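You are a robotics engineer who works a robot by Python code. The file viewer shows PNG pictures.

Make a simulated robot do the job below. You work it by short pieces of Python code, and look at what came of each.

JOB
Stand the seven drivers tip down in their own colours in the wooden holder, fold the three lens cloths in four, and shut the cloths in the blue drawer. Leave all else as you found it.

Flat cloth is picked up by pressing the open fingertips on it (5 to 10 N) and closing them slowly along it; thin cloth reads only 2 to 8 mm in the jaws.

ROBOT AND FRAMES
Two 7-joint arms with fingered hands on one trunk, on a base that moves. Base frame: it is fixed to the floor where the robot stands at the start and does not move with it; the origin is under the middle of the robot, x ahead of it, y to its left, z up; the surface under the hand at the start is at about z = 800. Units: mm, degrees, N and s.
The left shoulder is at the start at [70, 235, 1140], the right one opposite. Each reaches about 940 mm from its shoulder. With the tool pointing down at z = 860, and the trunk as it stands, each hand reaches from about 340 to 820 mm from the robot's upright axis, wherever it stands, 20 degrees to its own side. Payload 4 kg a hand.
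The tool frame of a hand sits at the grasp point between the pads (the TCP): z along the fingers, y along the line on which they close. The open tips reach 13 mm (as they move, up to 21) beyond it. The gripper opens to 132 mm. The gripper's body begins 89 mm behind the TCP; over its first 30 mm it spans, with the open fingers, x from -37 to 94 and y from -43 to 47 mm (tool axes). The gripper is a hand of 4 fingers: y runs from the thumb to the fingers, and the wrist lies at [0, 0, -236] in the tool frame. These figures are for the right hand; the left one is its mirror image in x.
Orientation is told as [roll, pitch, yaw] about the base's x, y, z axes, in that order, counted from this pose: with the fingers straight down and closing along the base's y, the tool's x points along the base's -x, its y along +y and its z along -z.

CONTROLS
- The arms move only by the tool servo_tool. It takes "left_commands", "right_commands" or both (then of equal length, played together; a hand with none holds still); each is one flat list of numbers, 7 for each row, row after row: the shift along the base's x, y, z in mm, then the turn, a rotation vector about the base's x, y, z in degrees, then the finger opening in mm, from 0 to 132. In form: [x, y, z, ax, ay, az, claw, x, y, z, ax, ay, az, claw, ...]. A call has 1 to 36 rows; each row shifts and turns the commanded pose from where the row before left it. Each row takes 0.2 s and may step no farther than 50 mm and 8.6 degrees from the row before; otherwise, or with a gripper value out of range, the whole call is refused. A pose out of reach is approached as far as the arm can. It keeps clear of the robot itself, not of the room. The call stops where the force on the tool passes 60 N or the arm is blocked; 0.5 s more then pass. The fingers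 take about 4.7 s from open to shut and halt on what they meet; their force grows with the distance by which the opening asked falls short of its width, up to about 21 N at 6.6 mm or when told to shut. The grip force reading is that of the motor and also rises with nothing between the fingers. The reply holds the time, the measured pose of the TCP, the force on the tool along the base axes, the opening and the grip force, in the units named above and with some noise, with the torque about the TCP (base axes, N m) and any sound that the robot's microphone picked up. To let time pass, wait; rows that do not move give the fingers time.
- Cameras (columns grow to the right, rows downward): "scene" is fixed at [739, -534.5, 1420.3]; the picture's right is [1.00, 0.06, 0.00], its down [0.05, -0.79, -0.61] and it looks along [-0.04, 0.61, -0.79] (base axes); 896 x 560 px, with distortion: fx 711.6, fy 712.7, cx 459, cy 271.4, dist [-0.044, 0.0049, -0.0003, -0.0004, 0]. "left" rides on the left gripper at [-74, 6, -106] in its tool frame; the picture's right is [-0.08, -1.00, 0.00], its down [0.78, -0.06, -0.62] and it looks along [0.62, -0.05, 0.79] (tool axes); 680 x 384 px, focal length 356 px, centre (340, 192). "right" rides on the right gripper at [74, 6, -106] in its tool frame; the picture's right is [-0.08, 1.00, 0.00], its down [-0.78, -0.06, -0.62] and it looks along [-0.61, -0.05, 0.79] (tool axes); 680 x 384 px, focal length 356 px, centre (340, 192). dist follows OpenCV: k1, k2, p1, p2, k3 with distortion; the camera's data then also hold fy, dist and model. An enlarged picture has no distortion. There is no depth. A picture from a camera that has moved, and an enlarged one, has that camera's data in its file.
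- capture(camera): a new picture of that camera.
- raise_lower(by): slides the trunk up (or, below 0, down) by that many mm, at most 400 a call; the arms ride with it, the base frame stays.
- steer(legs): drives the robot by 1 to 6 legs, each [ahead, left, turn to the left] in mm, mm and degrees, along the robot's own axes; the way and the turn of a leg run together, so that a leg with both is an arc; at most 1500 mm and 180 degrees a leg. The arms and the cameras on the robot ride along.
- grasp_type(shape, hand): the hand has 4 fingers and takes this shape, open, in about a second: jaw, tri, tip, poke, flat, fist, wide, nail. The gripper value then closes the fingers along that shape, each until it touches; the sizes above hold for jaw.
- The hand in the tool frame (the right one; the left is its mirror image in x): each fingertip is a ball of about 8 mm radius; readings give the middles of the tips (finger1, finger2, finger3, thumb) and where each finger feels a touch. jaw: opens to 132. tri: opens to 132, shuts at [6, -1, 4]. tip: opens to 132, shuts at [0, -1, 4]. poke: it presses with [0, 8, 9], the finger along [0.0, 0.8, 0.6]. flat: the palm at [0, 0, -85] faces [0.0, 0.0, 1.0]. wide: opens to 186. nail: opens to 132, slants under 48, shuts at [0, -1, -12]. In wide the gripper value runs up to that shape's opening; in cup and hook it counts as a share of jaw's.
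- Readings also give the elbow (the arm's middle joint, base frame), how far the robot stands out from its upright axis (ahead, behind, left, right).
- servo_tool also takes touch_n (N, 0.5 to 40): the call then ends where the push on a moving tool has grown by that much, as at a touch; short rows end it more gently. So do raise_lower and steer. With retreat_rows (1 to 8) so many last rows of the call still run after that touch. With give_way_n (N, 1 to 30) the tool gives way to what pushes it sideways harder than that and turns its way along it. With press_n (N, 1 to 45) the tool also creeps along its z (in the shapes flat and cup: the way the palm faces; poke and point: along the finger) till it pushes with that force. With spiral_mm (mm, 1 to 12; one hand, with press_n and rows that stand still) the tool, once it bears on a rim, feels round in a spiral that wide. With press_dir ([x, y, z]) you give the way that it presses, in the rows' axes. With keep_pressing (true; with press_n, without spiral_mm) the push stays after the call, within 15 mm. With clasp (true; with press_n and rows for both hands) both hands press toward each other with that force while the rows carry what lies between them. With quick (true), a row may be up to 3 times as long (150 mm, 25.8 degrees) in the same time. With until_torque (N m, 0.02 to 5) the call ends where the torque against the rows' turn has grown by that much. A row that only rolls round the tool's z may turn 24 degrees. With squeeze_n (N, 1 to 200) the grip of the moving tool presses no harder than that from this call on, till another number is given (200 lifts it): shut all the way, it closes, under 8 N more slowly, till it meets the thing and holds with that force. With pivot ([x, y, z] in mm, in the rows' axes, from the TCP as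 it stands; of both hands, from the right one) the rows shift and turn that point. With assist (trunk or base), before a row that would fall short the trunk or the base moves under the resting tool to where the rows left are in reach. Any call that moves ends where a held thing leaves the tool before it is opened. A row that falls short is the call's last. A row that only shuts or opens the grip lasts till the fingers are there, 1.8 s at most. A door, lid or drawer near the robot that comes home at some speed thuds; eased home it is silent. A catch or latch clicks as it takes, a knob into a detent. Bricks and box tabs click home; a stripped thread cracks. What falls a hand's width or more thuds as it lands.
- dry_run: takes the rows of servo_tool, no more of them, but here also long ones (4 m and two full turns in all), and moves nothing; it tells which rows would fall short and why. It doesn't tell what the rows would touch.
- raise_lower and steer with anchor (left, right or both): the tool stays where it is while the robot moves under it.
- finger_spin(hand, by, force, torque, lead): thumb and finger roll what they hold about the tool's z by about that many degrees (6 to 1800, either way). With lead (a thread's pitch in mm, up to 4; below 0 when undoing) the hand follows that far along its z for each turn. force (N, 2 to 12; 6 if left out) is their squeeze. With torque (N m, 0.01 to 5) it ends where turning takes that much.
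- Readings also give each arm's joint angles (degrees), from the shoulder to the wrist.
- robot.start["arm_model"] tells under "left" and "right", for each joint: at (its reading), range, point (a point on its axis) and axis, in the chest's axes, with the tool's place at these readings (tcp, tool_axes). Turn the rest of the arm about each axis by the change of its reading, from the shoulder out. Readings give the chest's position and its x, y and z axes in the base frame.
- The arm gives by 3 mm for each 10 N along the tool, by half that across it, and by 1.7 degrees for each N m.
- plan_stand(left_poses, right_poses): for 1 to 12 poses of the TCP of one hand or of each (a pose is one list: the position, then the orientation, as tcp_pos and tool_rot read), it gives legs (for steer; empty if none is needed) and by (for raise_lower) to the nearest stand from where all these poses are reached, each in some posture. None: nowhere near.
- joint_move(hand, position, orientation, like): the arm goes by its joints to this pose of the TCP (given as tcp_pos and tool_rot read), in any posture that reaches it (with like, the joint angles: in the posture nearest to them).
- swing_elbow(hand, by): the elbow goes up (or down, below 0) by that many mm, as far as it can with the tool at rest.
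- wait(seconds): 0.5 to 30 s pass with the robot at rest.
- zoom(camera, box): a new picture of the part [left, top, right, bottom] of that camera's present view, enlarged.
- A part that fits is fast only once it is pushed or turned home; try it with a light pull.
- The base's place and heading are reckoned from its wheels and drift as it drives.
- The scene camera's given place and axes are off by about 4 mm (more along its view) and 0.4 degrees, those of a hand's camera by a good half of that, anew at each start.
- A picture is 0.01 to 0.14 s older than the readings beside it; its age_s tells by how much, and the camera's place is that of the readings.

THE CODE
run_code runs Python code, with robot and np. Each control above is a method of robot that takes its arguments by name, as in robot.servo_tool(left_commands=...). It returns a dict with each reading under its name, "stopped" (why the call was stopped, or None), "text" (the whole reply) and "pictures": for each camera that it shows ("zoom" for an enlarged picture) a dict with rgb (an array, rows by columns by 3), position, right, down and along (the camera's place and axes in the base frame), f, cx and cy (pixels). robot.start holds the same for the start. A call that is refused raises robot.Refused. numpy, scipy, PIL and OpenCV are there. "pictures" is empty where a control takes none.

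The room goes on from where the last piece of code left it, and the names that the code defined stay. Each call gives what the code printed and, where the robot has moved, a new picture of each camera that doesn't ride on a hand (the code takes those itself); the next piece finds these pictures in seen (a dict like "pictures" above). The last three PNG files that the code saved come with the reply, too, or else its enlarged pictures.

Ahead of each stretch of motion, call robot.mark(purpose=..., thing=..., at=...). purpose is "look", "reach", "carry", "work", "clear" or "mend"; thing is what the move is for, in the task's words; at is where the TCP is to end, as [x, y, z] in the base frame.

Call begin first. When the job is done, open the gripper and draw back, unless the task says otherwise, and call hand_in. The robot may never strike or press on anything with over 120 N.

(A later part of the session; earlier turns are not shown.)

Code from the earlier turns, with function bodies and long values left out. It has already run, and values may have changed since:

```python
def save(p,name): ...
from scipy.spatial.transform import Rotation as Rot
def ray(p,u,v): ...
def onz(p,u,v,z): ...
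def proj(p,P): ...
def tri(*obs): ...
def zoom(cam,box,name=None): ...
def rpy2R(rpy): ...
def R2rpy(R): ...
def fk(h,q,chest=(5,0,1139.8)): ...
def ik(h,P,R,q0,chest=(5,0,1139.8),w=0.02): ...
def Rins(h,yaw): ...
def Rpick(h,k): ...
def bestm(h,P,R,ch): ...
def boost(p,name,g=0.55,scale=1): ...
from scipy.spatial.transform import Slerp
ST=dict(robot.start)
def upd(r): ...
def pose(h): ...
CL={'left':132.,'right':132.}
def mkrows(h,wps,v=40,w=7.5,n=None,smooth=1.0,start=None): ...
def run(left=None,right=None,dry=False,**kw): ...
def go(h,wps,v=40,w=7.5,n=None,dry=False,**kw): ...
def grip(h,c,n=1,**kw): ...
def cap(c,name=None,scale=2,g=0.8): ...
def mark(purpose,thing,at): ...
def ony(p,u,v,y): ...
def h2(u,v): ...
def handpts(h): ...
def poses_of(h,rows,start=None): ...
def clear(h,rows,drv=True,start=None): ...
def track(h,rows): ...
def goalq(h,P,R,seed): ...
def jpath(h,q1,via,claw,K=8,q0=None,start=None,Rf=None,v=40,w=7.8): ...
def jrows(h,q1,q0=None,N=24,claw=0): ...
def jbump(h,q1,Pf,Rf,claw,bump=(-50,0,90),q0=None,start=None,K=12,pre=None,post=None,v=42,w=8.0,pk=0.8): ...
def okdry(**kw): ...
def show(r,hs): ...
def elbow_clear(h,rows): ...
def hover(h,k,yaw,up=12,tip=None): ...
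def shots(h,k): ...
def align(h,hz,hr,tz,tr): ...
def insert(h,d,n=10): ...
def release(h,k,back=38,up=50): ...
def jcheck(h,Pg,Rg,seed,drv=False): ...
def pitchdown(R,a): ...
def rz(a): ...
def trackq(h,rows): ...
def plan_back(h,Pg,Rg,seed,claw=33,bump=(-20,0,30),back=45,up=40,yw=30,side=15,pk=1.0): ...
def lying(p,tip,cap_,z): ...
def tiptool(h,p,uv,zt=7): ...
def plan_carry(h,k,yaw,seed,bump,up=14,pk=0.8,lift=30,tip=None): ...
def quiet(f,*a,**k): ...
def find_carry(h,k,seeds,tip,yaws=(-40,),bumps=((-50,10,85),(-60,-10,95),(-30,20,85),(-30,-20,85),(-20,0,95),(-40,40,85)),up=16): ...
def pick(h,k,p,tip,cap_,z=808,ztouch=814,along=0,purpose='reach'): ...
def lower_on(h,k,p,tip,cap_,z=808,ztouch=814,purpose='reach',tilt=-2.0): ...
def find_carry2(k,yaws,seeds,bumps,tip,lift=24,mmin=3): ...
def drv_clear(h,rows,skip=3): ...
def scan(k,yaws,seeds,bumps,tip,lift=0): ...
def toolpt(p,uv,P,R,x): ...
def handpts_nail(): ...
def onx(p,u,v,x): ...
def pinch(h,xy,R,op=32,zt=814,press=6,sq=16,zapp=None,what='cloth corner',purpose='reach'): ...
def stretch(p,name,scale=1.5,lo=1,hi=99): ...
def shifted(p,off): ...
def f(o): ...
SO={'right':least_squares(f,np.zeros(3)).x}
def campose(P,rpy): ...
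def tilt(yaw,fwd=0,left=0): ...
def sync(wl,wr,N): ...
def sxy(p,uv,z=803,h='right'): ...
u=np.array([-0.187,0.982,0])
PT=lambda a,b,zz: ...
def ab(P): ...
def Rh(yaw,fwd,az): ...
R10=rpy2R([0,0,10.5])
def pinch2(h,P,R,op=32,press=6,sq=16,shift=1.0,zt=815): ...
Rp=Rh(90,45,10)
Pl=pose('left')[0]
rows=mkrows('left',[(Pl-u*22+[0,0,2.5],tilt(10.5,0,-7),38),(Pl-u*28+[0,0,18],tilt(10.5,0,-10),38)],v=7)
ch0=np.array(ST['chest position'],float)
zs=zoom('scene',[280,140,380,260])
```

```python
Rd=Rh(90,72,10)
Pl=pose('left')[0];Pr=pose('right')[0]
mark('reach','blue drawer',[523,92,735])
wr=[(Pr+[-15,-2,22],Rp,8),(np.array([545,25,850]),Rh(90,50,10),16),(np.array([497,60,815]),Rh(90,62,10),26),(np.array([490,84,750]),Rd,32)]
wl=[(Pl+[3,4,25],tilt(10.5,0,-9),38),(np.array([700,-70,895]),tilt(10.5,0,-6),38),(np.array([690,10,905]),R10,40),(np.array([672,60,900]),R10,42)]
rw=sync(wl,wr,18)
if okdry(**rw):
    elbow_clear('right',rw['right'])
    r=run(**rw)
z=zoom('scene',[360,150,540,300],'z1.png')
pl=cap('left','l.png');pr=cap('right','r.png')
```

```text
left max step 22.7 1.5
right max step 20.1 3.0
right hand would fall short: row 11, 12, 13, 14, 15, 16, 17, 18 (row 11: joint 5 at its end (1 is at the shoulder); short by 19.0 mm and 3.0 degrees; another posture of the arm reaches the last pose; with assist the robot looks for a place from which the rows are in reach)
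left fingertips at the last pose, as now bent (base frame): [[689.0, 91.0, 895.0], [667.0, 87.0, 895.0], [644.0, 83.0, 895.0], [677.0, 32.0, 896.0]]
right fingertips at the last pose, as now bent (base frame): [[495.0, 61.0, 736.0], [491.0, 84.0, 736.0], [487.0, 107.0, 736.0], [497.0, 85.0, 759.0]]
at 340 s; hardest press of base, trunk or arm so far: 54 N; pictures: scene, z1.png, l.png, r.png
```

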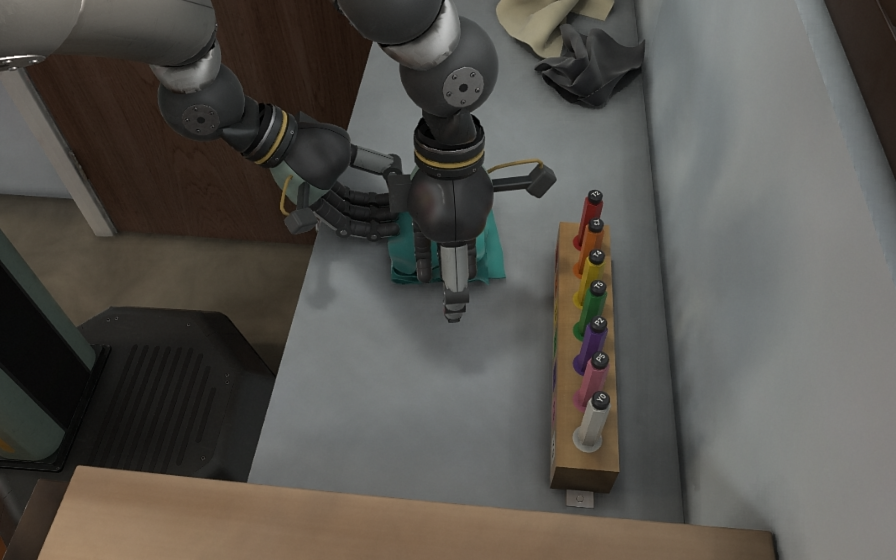

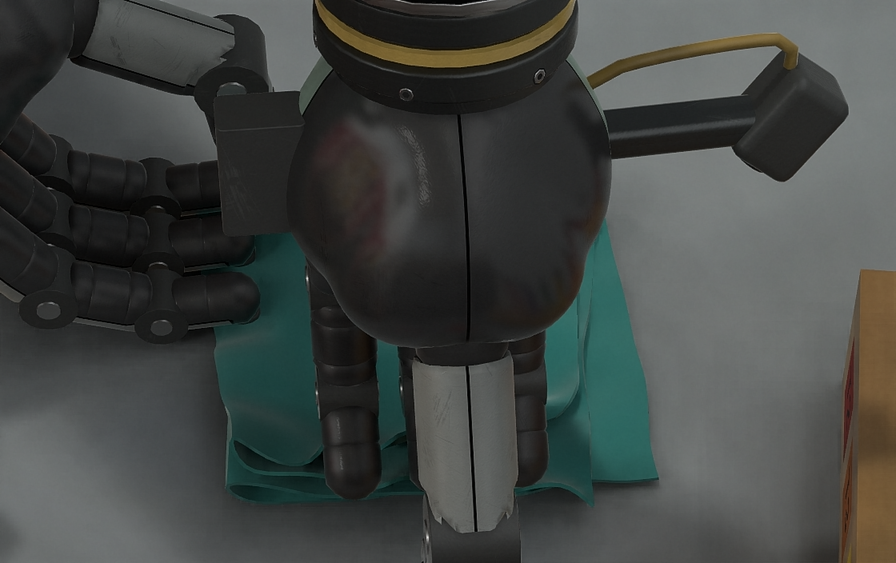

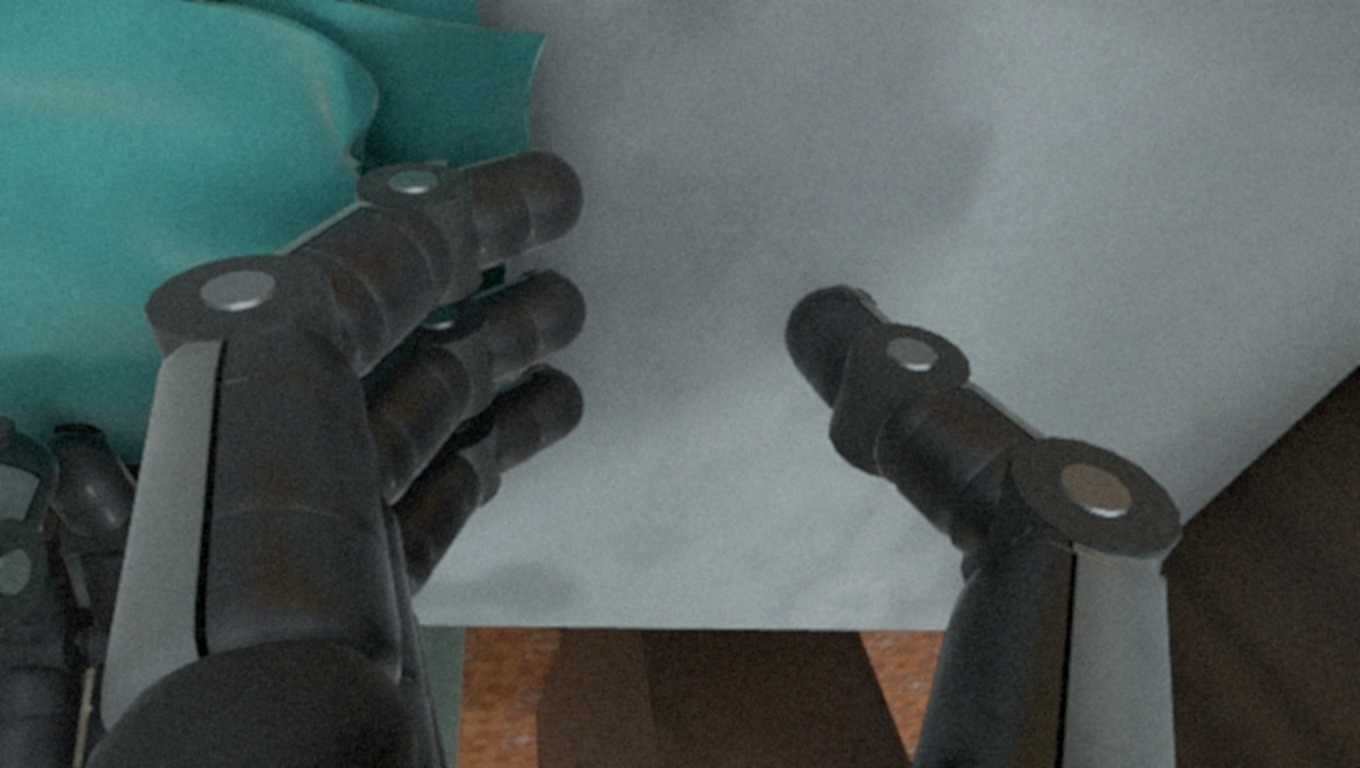

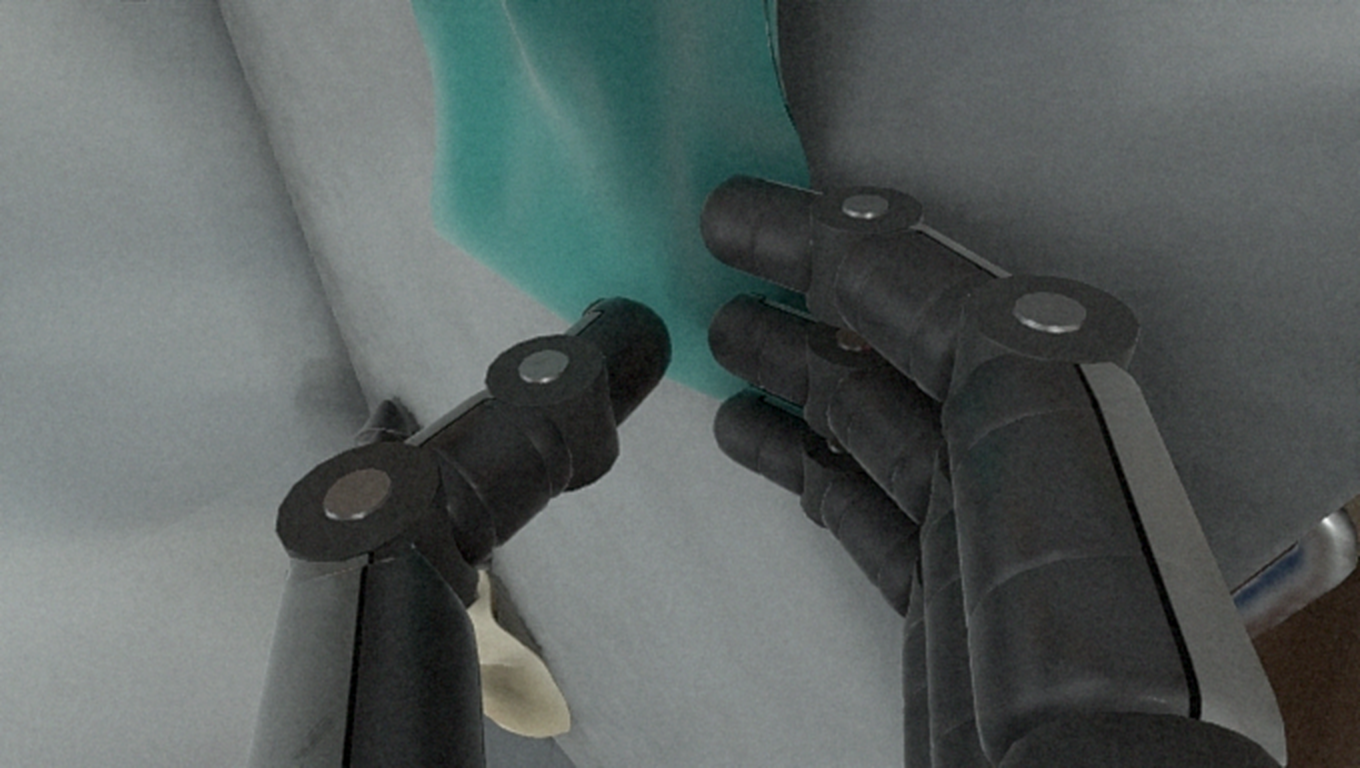

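```python
for B,az,fwd in ((200,10,72),(230,10,72),(230,15,70),(260,10,72)):
    Rd=Rh(90,fwd,az)
    wl=[(np.array([700,-70,895]),tilt(10.5,0,-6),38),(np.array([672,60,900]),R10,42)]+[(np.array([672,60,900]),R10,42)]*4
    wr=[(Pr+[-10,0,30],Rp,8),(np.array([615,15,850]),Rp,16),(np.array([490+B,84,750]),Rd,32),(np.array([523+B,92,735]),Rd,32),(np.array([420+B,92,735]),Rd,32),(np.array([308+B,92,735]),Rd,32)]
    rw=sync(wl,wr,36); print(B,az,fwd); okdry(**rw)
```

```text
left max step 32.0 1.1
right max step 34.8 4.7
200 10 72
every row is in reach
left fingertips at the last pose, as now bent (base frame): [[689.0, 91.0, 895.0], [667.0, 87.0, 895.0], [644.0, 83.0, 895.0], [677.0, 32.0, 896.0]]
right fingertips at the last pose, as now bent (base frame): [[513.0, 70.0, 721.0], [509.0, 93.0, 721.0], [505.0, 115.0, 721.0], [515.0, 94.0, 744.0]]
left max step 32.0 1.1
right max step 39.3 4.7
230 10 72
every row is in reach
left fingertips at the last pose, as now bent (base frame): [[689.0, 91.0, 895.0], [667.0, 87.0, 895.0], [644.0, 83.0, 895.0], [677.0, 32.0, 896.0]]
right fingertips at the last pose, as now bent (base frame): [[543.0, 70.0, 721.0], [539.0, 93.0, 721.0], [535.0, 115.0, 721.0], [545.0, 94.0, 744.0]]
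left max step 32.0 1.1
right max step 39.3 4.5
230 15 70
every row is in reach
left fingertips at the last pose, as now bent (base frame): [[689.0, 91.0, 895.0], [667.0, 87.0, 895.0], [644.0, 83.0, 895.0], [677.0, 32.0, 896.0]]
right fingertips at the last pose, as now bent (base frame): [[544.0, 70.0, 721.0], [538.0, 93.0, 721.0], [532.0, 115.0, 721.0], [545.0, 95.0, 744.0]]
left max step 32.0 1.1
right max step 44.6 4.7
260 10 72
every row is in reach
left fingertips at the last pose, as now bent (base frame): [[689.0, 91.0, 895.0], [667.0, 87.0, 895.0], [644.0, 83.0, 895.0], [677.0, 32.0, 896.0]]
right fingertips at the last pose, as now bent (base frame): [[573.0, 70.0, 721.0], [569.0, 93.0, 721.0], [565.0, 115.0, 721.0], [575.0, 94.0, 744.0]]
at 340 s; hardest press of base, trunk or arm so far: 54 N; pictures: scene
```

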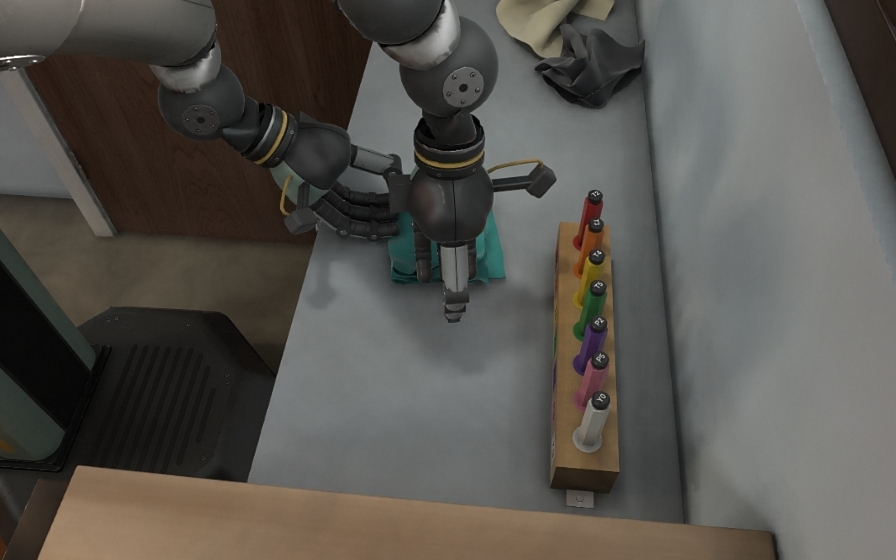

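```python
mark('clear','teal cloth',[600,8,855])
wr=[(Pr+[-6,-1,18],Rp,8),(Pr+[-25,-4,32],Rp,12),(Pr+[-40,-5,36],Rp,16)]
wl=[(Pl+[5,5,35],tilt(10.5,0,-9),38),(np.array([708,-20,905]),tilt(10.5,0,-4),40),(np.array([695,110,905]),R10,42)]
rw=sync(wl,wr,12)
if okdry(**rw):
    r=run(**rw)
z=zoom('scene',[370,170,530,300],'z1.png')
pl=cap('left','l.png');pr=cap('right','r.png')
```

```text
left max step 39.2 1.5
right max step 7.7 0.1
every row is in reach
left fingertips at the last pose, as now bent (base frame): [[712.0, 141.0, 900.0], [690.0, 137.0, 900.0], [667.0, 133.0, 900.0], [700.0, 82.0, 901.0]]
right fingertips at the last pose, as now bent (base frame): [[585.0, -17.0, 844.0], [581.0, 6.0, 844.0], [577.0, 29.0, 844.0], [597.0, 9.0, 862.0]]
t 343.0 stopped: None
  left [694.7, 111.0, 904.9] [-0.1, 0.0, 10.4] F [0.1, 0.2, 0.6] op 40.0 g 0.0 q [115, 12, -122, 75, -71, 30, -108] el [464, 290, 1273]
  right [585.3, 7.5, 856.0] [-45.2, 0.3, 100.3] F [-0.1, -0.7, 0.3] op 14.3 g 0.0 q [115, 3, -122, 127, -68, -39, 23] el [468, -218, 1271]
at 343 s; hardest press of base, trunk or arm so far: 54 N; pictures: scene, z1.png, l.png, r.png
```

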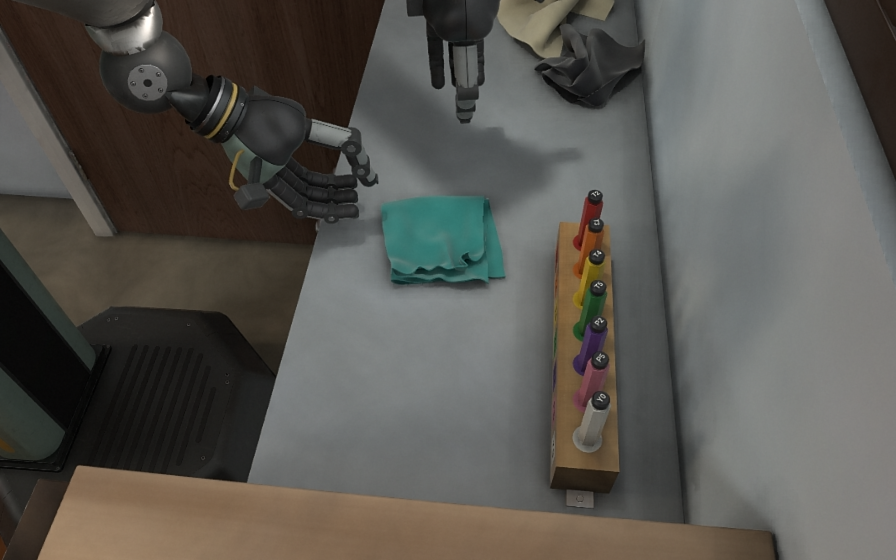

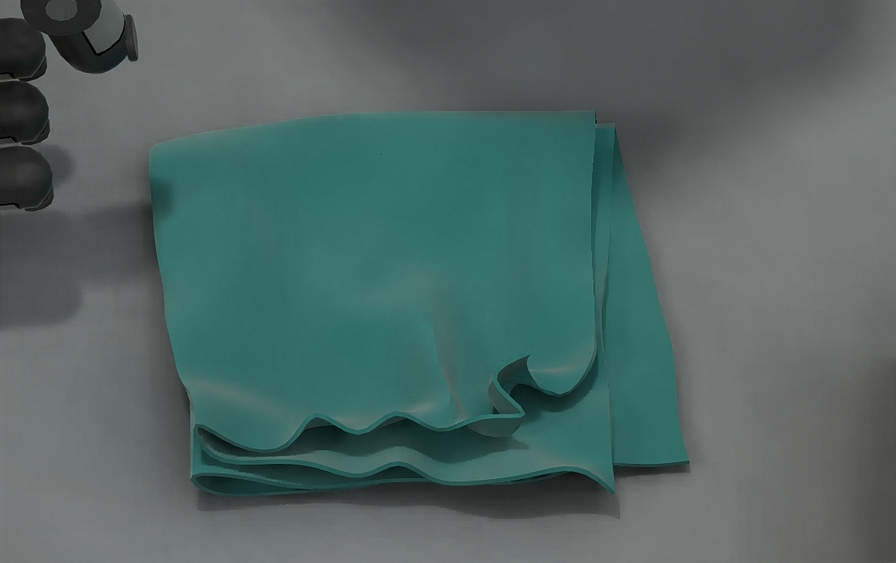

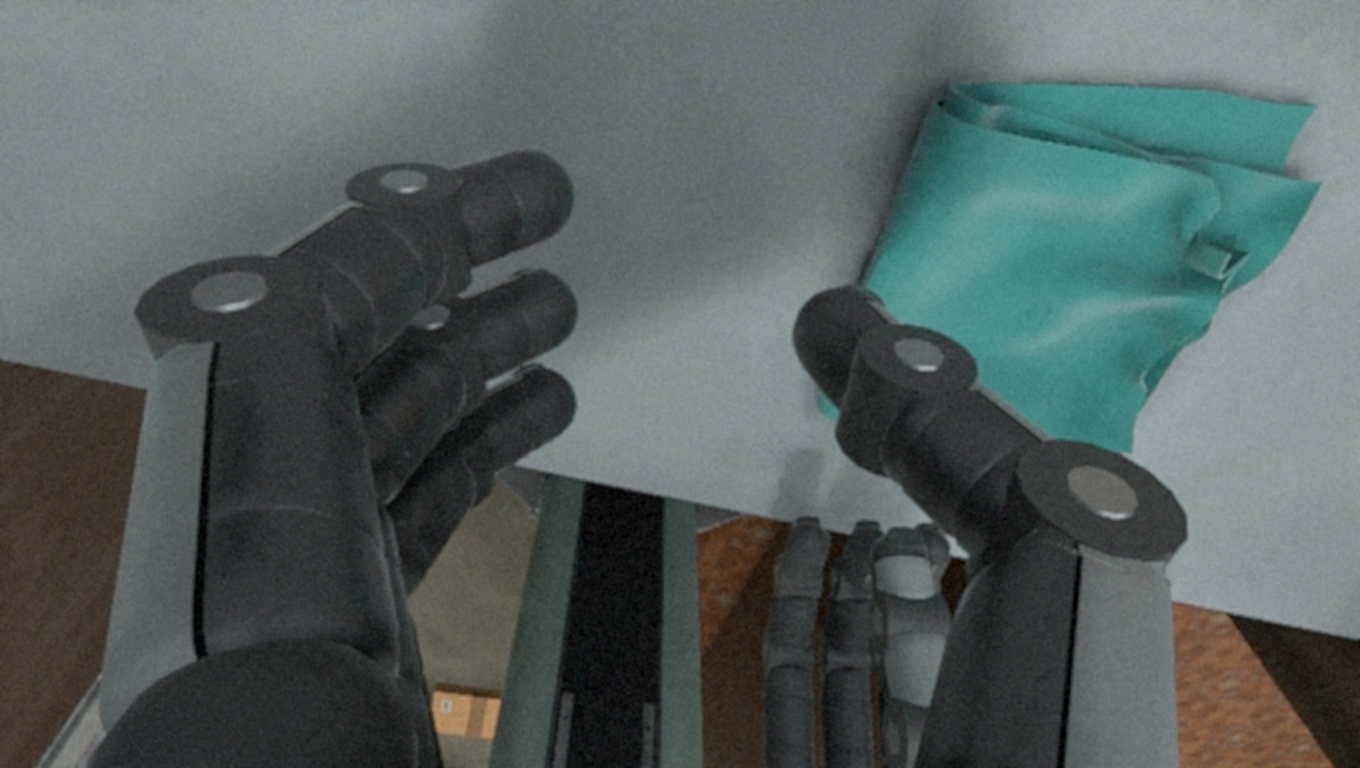

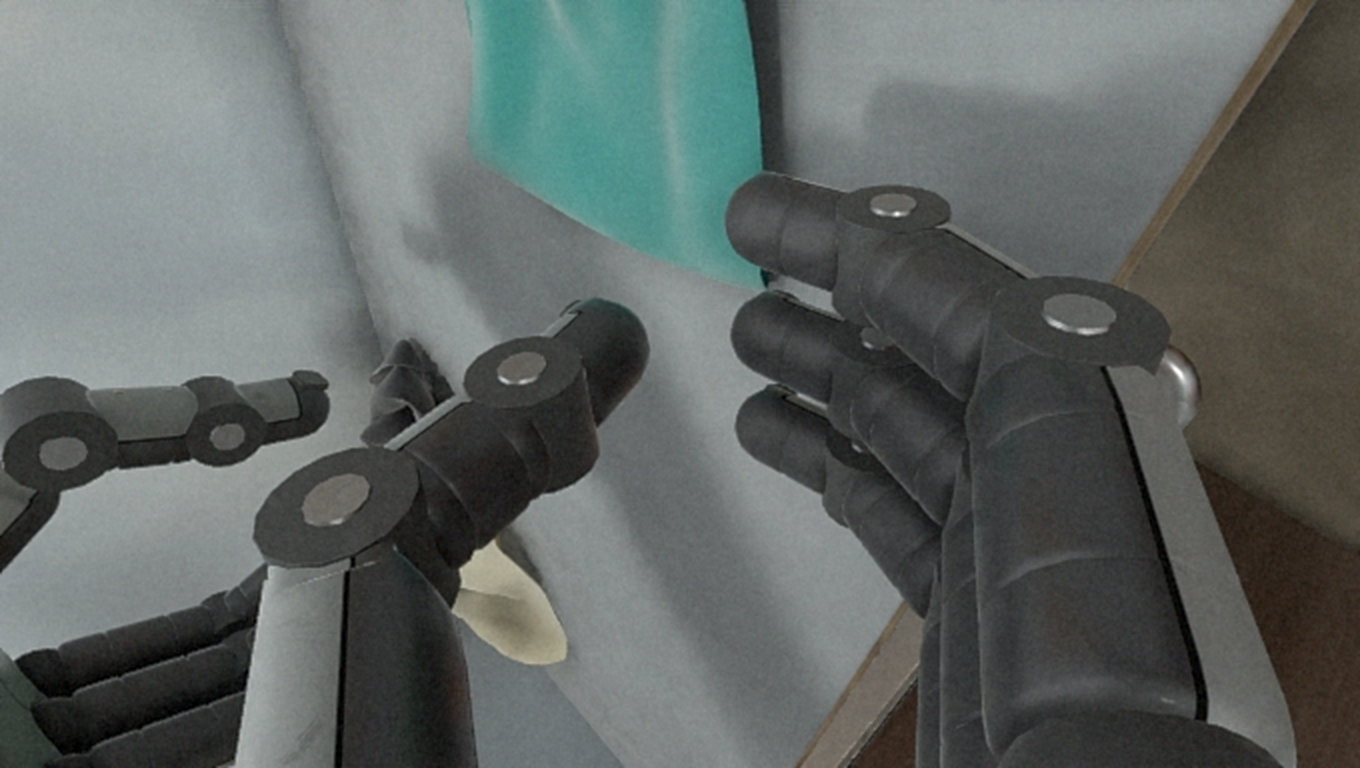

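```python
mark('reach','blue drawer',[523,92,735])
r=upd(robot.steer(legs=[[-200,0,0]])); print(r['stopped'],r['robot x, y, heading'],pose('right')[0],pose('left')[0])
Rd=Rh(90,72,8)
pr0=cap('right','r0.png')
if not r['stopped']:
    rows=mkrows('right',[([440,60,795],Rh(90,62,8),26),([482,88,750],Rd,32)],v=30)
    if okdry(right=rows):
        elbow_clear('right',rows); r=run(right=rows)
pl=cap('left','l.png');pr=cap('right','r.png')
```

```text
None [-120.8, 8.5, 0.4] [386.9  10.3 855.3] [496.1 114.4 905. ]
every row is in reach
right fingertips at the last pose, as now bent (base frame): [[486.0, 65.0, 734.0], [481.0, 88.0, 734.0], [478.0, 110.0, 734.0], [491.0, 89.0, 765.0]]
elbow: cabinet 299 left wall 454 q end [  89.  -20. -142.   87.  -65.  -68.   27.] [ 265.  -90. 1111.]
t 347.3 stopped: None
  right [481.4, 88.5, 750.3] [-72.1, -0.1, 98.0] F [-0.1, -1.2, 0.2] op 29.9 g 0.2 q [86, -14, -135, 88, -62, -74, 18] el [277, -122, 1096]
at 347 s; hardest press of base, trunk or arm so far: 54 N; pictures: scene, r0.png, l.png, r.png
```

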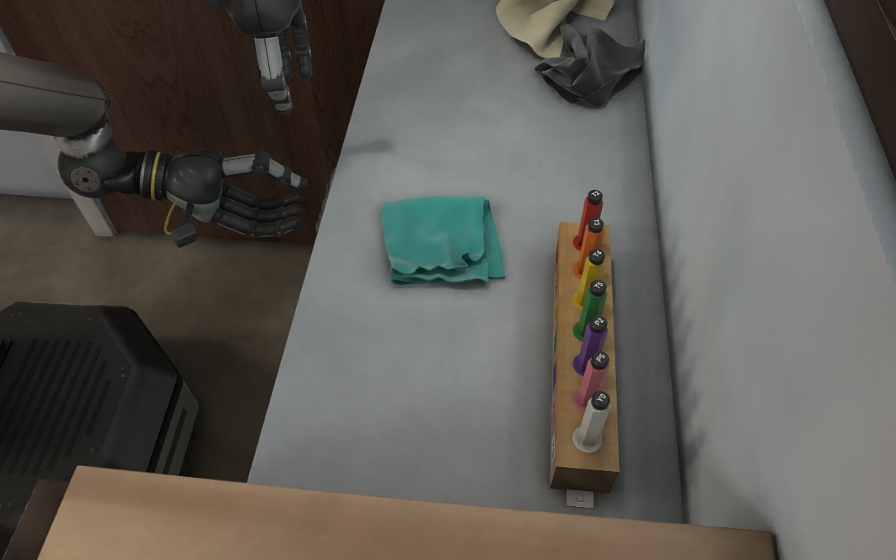

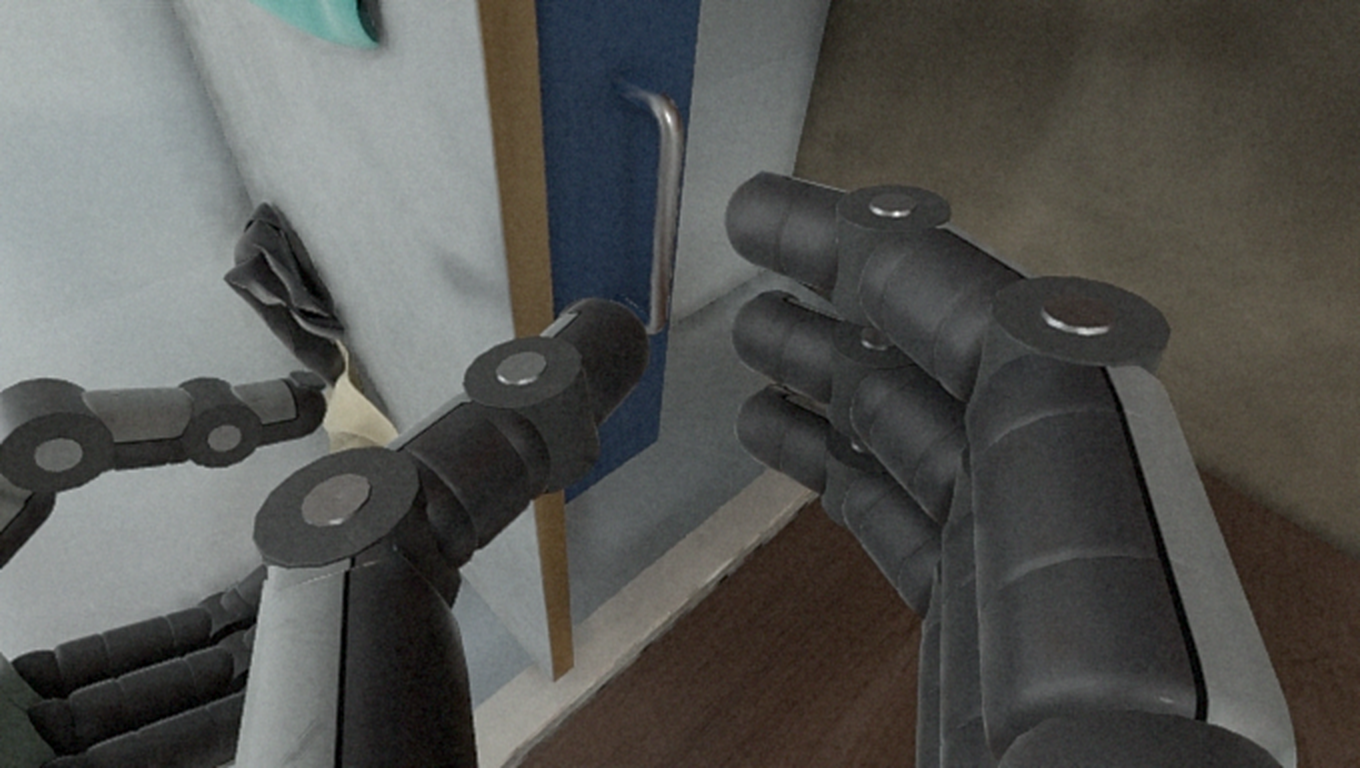

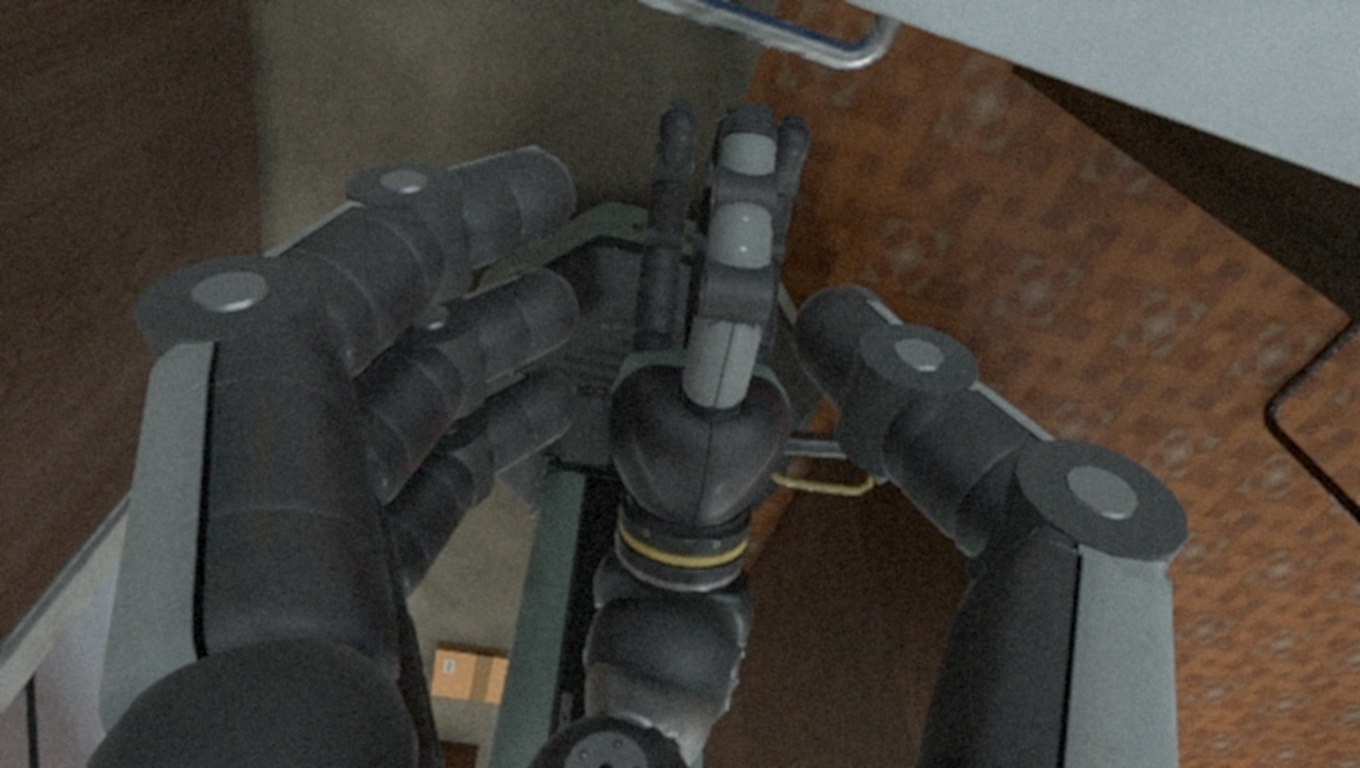

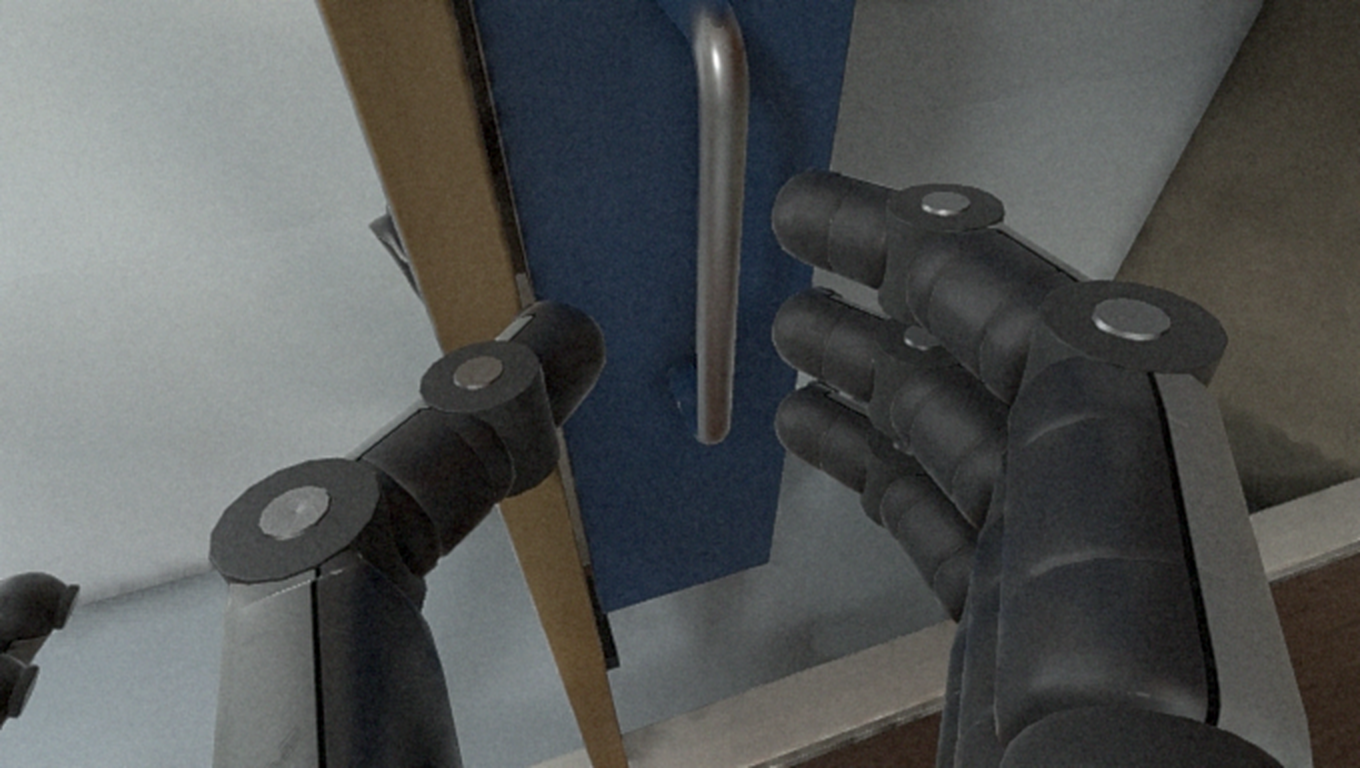

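```python
def line2(pa,a1,a2,pb,b1,b2,ys):
    pls=[]
    for p,q1,q2 in ((pa,a1,a2),(pb,b1,b2)):
        o=np.array(p['position']); d1=onx(p,*h2(*q1),540)-o; d2=onx(p,*h2(*q2),540)-o; nn=np.cross(d1,d2); nn/=np.linalg.norm(nn); pls.append((nn,nn@o))
    return [np.linalg.solve([pls[0][0],pls[1][0],[0,1,0]],[pls[0][1],pls[1][1],y]).round(1) for y in ys]
print('bar',line2(pr0,(671,130),(659,310),pr,(721,100),(714,420),(60,100,150)))
print('front bottom',line2(pr0,(701,0),(658,440),pr,(855,0),(768,562),(0,100,300)))
print('table top edge',line2(pr0,(478,0),(554,680),pr,(318,0),(592,766),(0,100,300)))
print('table lower edge',line2(pr0,(535,0),(573,668),pr,(452,0),(627,766),(0,100,300)))
print('corner',tri((pr0,*h2(658,440)),(pr,*h2(768,562))))
print('bar ends',onx(pr,*h2(713,443),523),onx(pr,*h2(715,20),523),onx(pr0,*h2(665,95),523),onx(pr0,*h2(655,333),523))
print('top of front',onx(pr,*h2(606,611),555),onx(pr,*h2(472,0),550))
```

```text
bar [array([515.2,  60. , 730.4]), array([515.7, 100. , 730.9]), array([516.2, 150. , 731.7])]
front bottom [array([544. ,   0. , 685.5]), array([546.4, 100. , 687.4]), array([551.2, 300. , 691.2])]
table top edge [array([538.9,   0. , 795.9]), array([541.2, 100. , 797.4]), array([545.8, 300. , 800.5])]
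table lower edge [array([540. ,   0. , 773.3]), array([542.3, 100. , 775. ]), array([547.1, 300. , 778.6])]
corner (array([552.63, 314.31, 690.56]), [0.3, 0.3])
bar ends [523.   172.62 729.64] [523.    50.   728.69] [523.    46.2  726.69] [523.   172.4  727.06]
top of front [555.   315.17 772.12] [550.    48.76 770.09]
at 347 s; hardest press of base, trunk or arm so far: 54 N; pictures: none, as the robot has not moved
```

```python
G=np.array([515.7,100,731.])+7*Rd[:,2]; print(G)
mark('reach','blue drawer',list(G))
rows=mkrows('right',[(G-20*Rd[:,2],Rd,28),(G,Rd,27)],v=12)
if okdry(right=rows):
    r=run(right=rows)
    if not r['stopped'] and np.linalg.norm(r['right_wrist_force'])<5:
        r=grip('right',0,1,squeeze_n=18); print(r['right_fingertips'])
        dd=np.array([-1,0.024,0])
        mark('work','blue drawer',list(G+215*dd))
        r=run(right=[list(dd*5)+[0,0,0,0]]*4,touch_n=20)
pr=cap('right','r.png')
```

```text
[522.29 100.93 728.84]
every row is in reach
right fingertips at the last pose, as now bent (base frame): [[524.0, 77.0, 705.0], [520.0, 100.0, 705.0], [517.0, 122.0, 705.0], [534.0, 102.0, 752.0]]
t 349.2 stopped: None
  right [522.3, 100.6, 728.8] [-72.0, 0.0, 98.1] F [-0.2, -1.1, 0.1] op 26.3 g 0.0 q [85, -14, -140, 80, -41, -69, 0] el [276, -121, 1091]
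t 350.7 stopped: None
  right [523.6, 100.4, 728.8] [-72.1, -0.1, 98.0] F [3.9, -0.3, -0.2] op 0.0 g 17.5 q [86, -14, -140, 80, -41, -69, 0] el [276, -121, 1092]
   ['left_mean force: [-0.02, 0.21, 0.16]', 'right_mean force: [0.23, -1.11, 0.43]', 'right_touch: [[23.1, 4.7, -1.9], [-0.1, 3.7, 0.9], [-22.4, 1.9, 2.1], [-0.9, -4.6, -0.2]]']
[[22.7, 4.8, 5.0], [-0.4, 7.0, 6.3], [-22.4, 7.9, 4.7], [-0.1, -10.7, 4.3]]
t 352.0 stopped: None
  right [505.1, 100.8, 729.2] [-72.1, -0.1, 97.9] F [4.4, -0.3, 0.2] op 0.0 g 18.1 q [83, -10, -135, 84, -38, -75, -8] el [280, -143, 1078]
   ['right_touch: [[23.1, 6.4, -9.5], -, [-23.4, 3.4, -3.7], -]']
at 352 s; hardest press of base, trunk or arm so far: 54 N; pictures: scene, r.png
```

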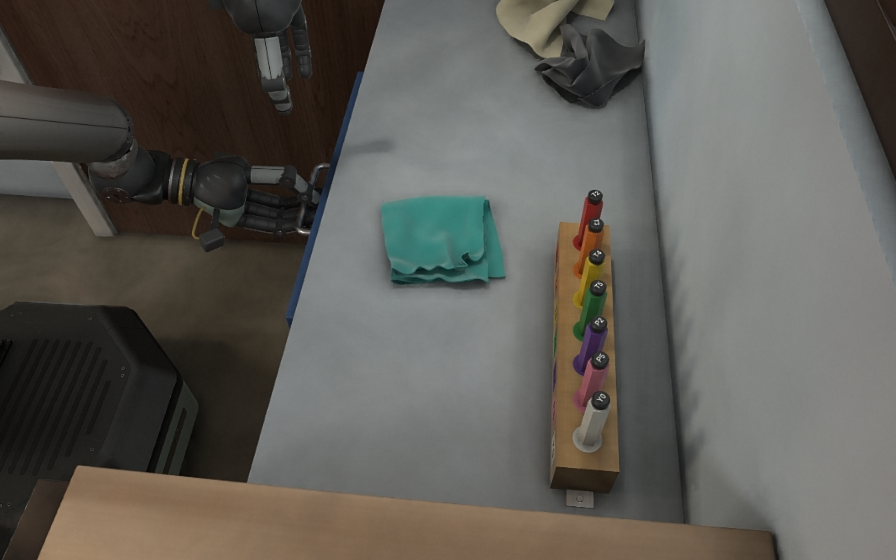

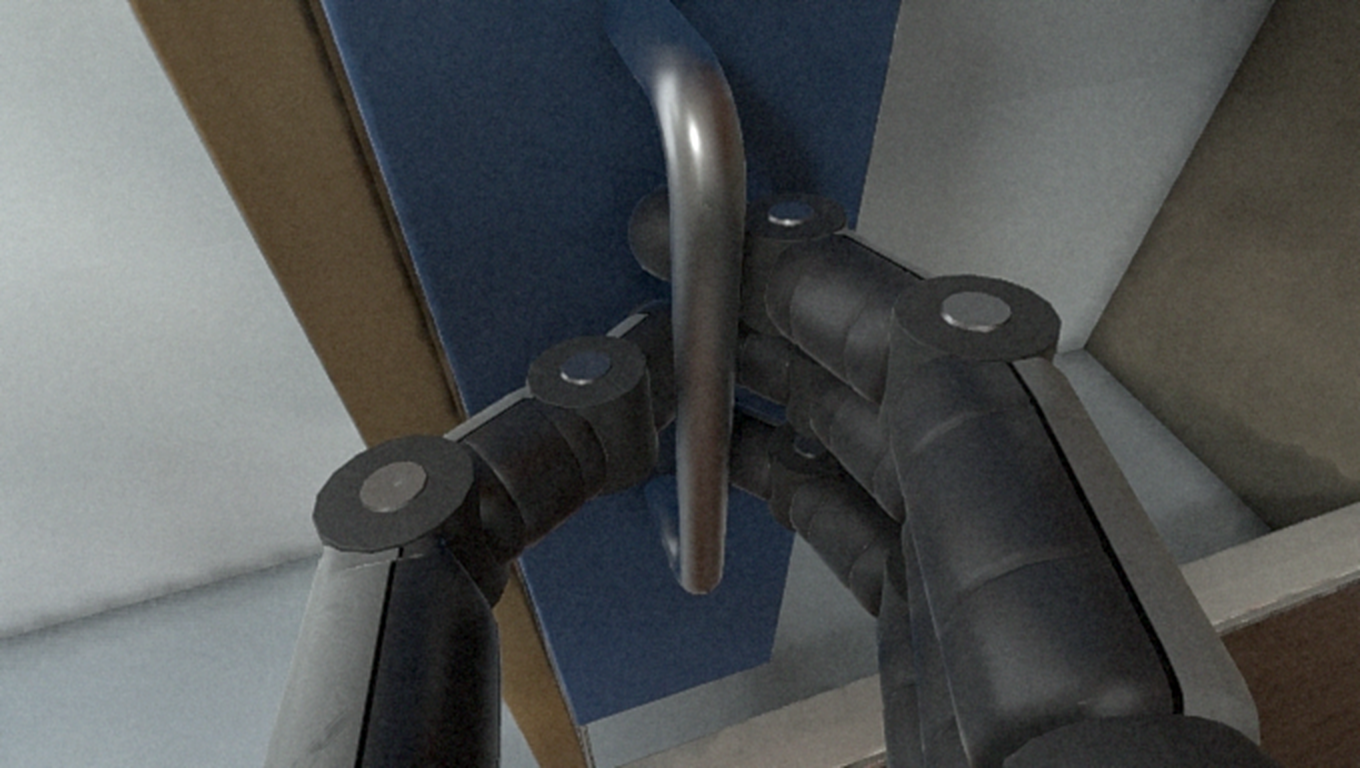

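```python
P=pose('right')[0]
rows=mkrows('right',[(P+dd*135,Rd,0)],v=16); rows2=[list(dd*5)+[0,0,0,0]]*13
if okdry(right=np.vstack([rows,rows2])):
    r=run(right=rows,give_way_n=8)
    if not r['stopped'] and abs(r['right_wrist_force'][0])<12:
        r=run(right=rows2,touch_n=9)
z=zoom('scene',[80,30,400,350],'z1.png')
pl=cap('left','l.png')
```

```text
every row is in reach
right fingertips at the last pose, as now bent (base frame): [[309.0, 83.0, 729.0], [305.0, 106.0, 720.0], [302.0, 128.0, 724.0], [306.0, 106.0, 732.0]]
t 354.7 stopped: None
  right [370.1, 104.6, 728.9] [-72.0, 0.2, 98.1] F [4.7, -0.4, 0.0] op 0.0 g 17.9 q [66, -2, -119, 99, -48, -100, -16] el [259, -188, 988]
   ['right_touch: [[22.4, 5.7, -10.9], -, [-24.0, 3.4, -4.8], -]']
t 357.2 stopped: stopped in row 10 (right hand): the force on the tool changed by as much as was asked; the commanded pose now lies on the row's line, as far along as the tool got
  right [334.8, 104.8, 729.4] [-72.1, 0.2, 97.7] F [5.2, -1.5, 0.2] op 0.0 g 18.3 q [62, -1, -118, 102, -47, -107, -20] el [245, -192, 963]
   ['right_touch: [[23.0, 5.9, -13.6], -, [-22.7, 2.8, -5.7], -]']
at 357 s; hardest press of base, trunk or arm so far: 54 N; pictures: scene, z1.png, l.png
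```

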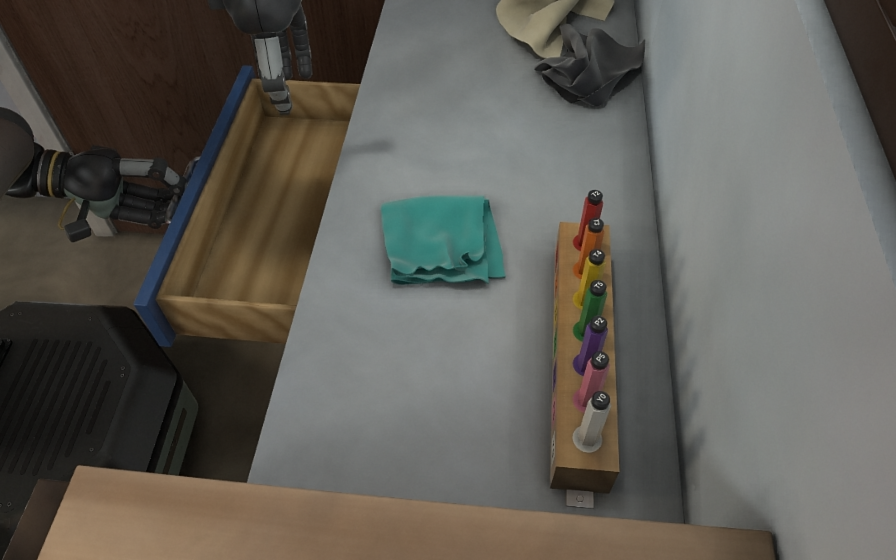

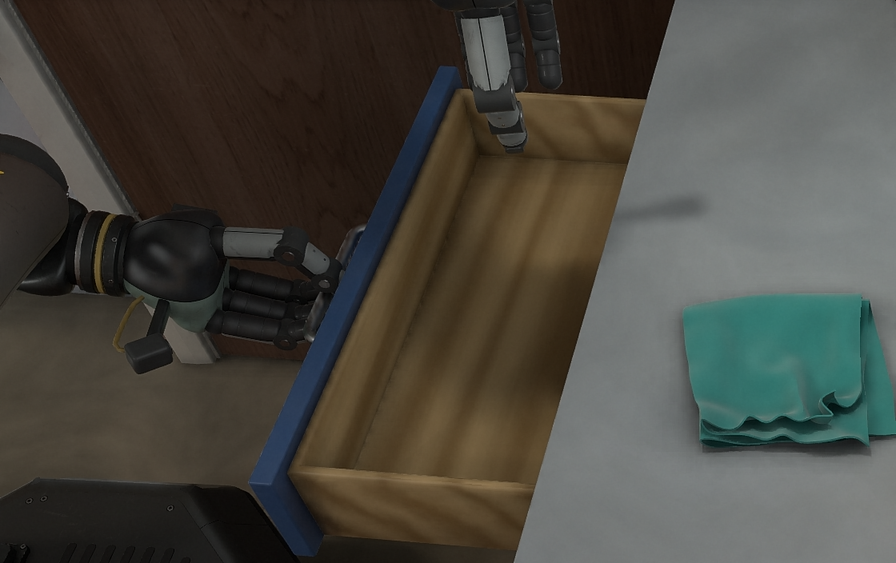

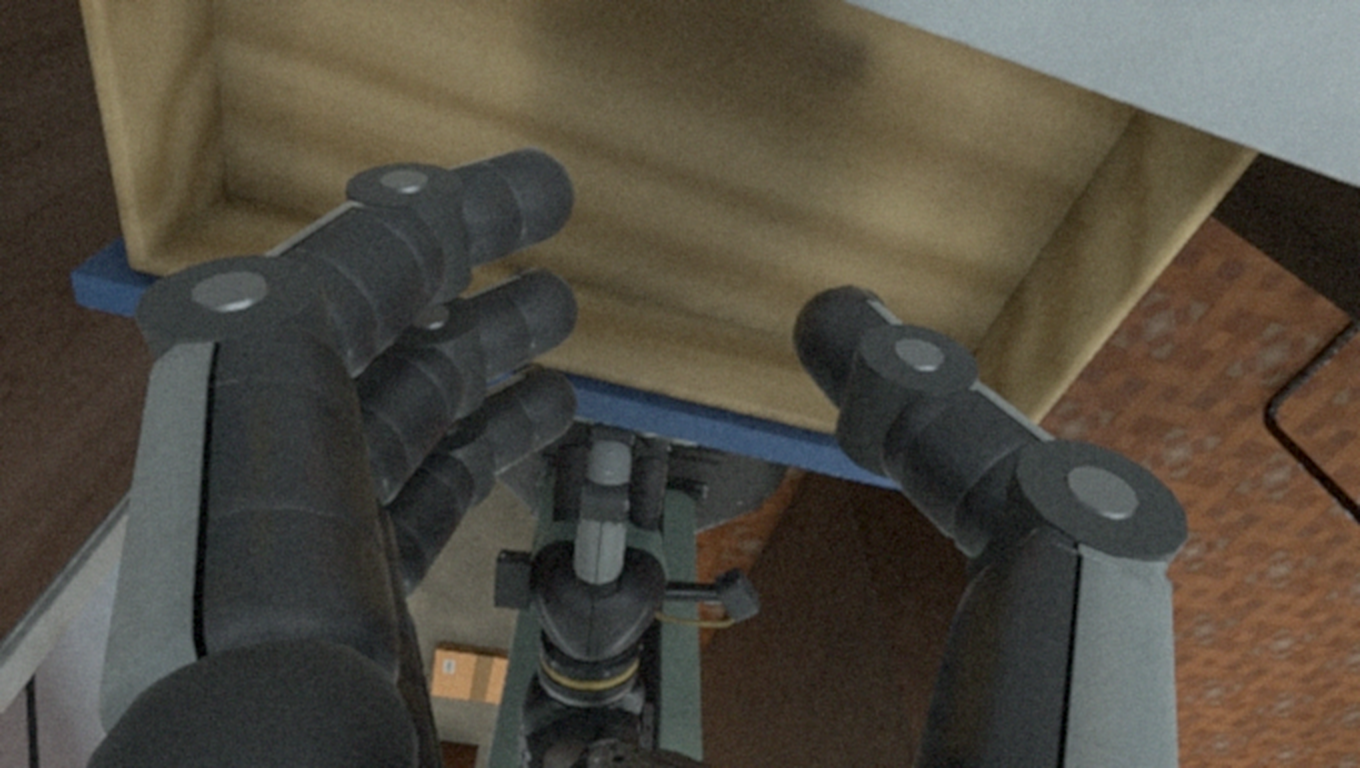

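```python
zs=shifted(z,SO['left'])
print('floor FL',tri((pl,*h2(225,200)),(zs,477,156)))
print('rim FL',tri((pl,*h2(140,265)),(zs,460,92)))
print('blue FL outer top',tri((pl,*h2(75,303)),(zs,442,67)))
for zf in (690,695,700):
    print(zf,'floor',onz(pl,*h2(225,200),zf).round(),onz(pl,*h2(1135,110),zf).round(),onz(pl,*h2(985,335),zf).round(),onz(zs,477,156,zf).round(),onz(zs,625,164,zf).round(),onz(zs,358,465,zf).round())
print('rim',onz(zs,297,468,763).round(),onz(zs,530,487,763).round(),onz(zs,640,101,763).round(),onz(pl,*h2(1255,152),763).round(),onz(pl,*h2(1037,418),763).round())
```

```text
floor FL (array([370.84, 309.78, 686.48]), [3.01, 3.01])
rim FL (array([370.76, 311.92, 753.36]), [3.95, 3.95])
blue FL outer top (array([349.37, 337.61, 759.11]), [3.6, 3.6])
690 floor [376. 307. 690.] [525. -85. 690.] [401. -82. 690.] [369. 308. 690.] [504. 306. 690.] [362. -35. 690.]
695 floor [379. 304. 695.] [526. -81. 695.] [403. -79. 695.] [372. 302. 695.] [505. 300. 695.] [364. -39. 695.]
700 floor [382. 301. 700.] [526. -78. 700.] [406. -76. 700.] [374. 296. 700.] [507. 294. 700.] [367. -42. 700.]
rim [360. -91. 763.] [515. -96. 763.] [526. 302. 763.] [533. -85. 763.] [404. -80. 763.]
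at 357 s; hardest press of base, trunk or arm so far: 54 N; pictures: none, as the robot has not moved
```

```python
P=pose('right')[0]
mark('clear','blue drawer',[400,-200,930])
rows=np.vstack([[[1,0,0,0,0,0,10],[0,0,0,0,0,0,20],[0,0,0,0,0,0,30],[0,0,0,0,0,0,30]]])
CLs=CL['right']; CL['right']=30
rows2=mkrows('right',[(P+[-24,-3,7],Rd,30),(P+[-32,-15,40],Rh(90,66,8),30),([330,30,850],Rh(75,55,5),28),([400,-200,930],Rh(30,40,0),26)],v=32,start=(P+[1,0,0],pose('right')[1]))
CL['right']=CLs
rows=np.vstack([rows,rows2]); print(len(rows))
if okdry(right=rows):
    elbow_clear('right',rows); r=run(right=rows)
```

```text
20
every row is in reach
right fingertips at the last pose, as now bent (base frame): [[385.0, -214.0, 916.0], [398.0, -192.0, 922.0], [414.0, -187.0, 939.0], [399.0, -203.0, 930.0]]
elbow: cabinet 201 left wall 487 q end [  15.   15.  -16.  139.   18. -112. -116.] [  65. -310.  824.]
t 364.1 stopped: None
  right [397.1, -199.9, 928.9] [-22.4, -34.3, 37.2] F [-0.3, -0.5, 0.1] op 25.2 g 0.0 q [15, 15, -15, 141, 19, -113, -117] el [62, -310, 822]
at 364 s; hardest press of base, trunk or arm so far: 54 N; pictures: scene
```

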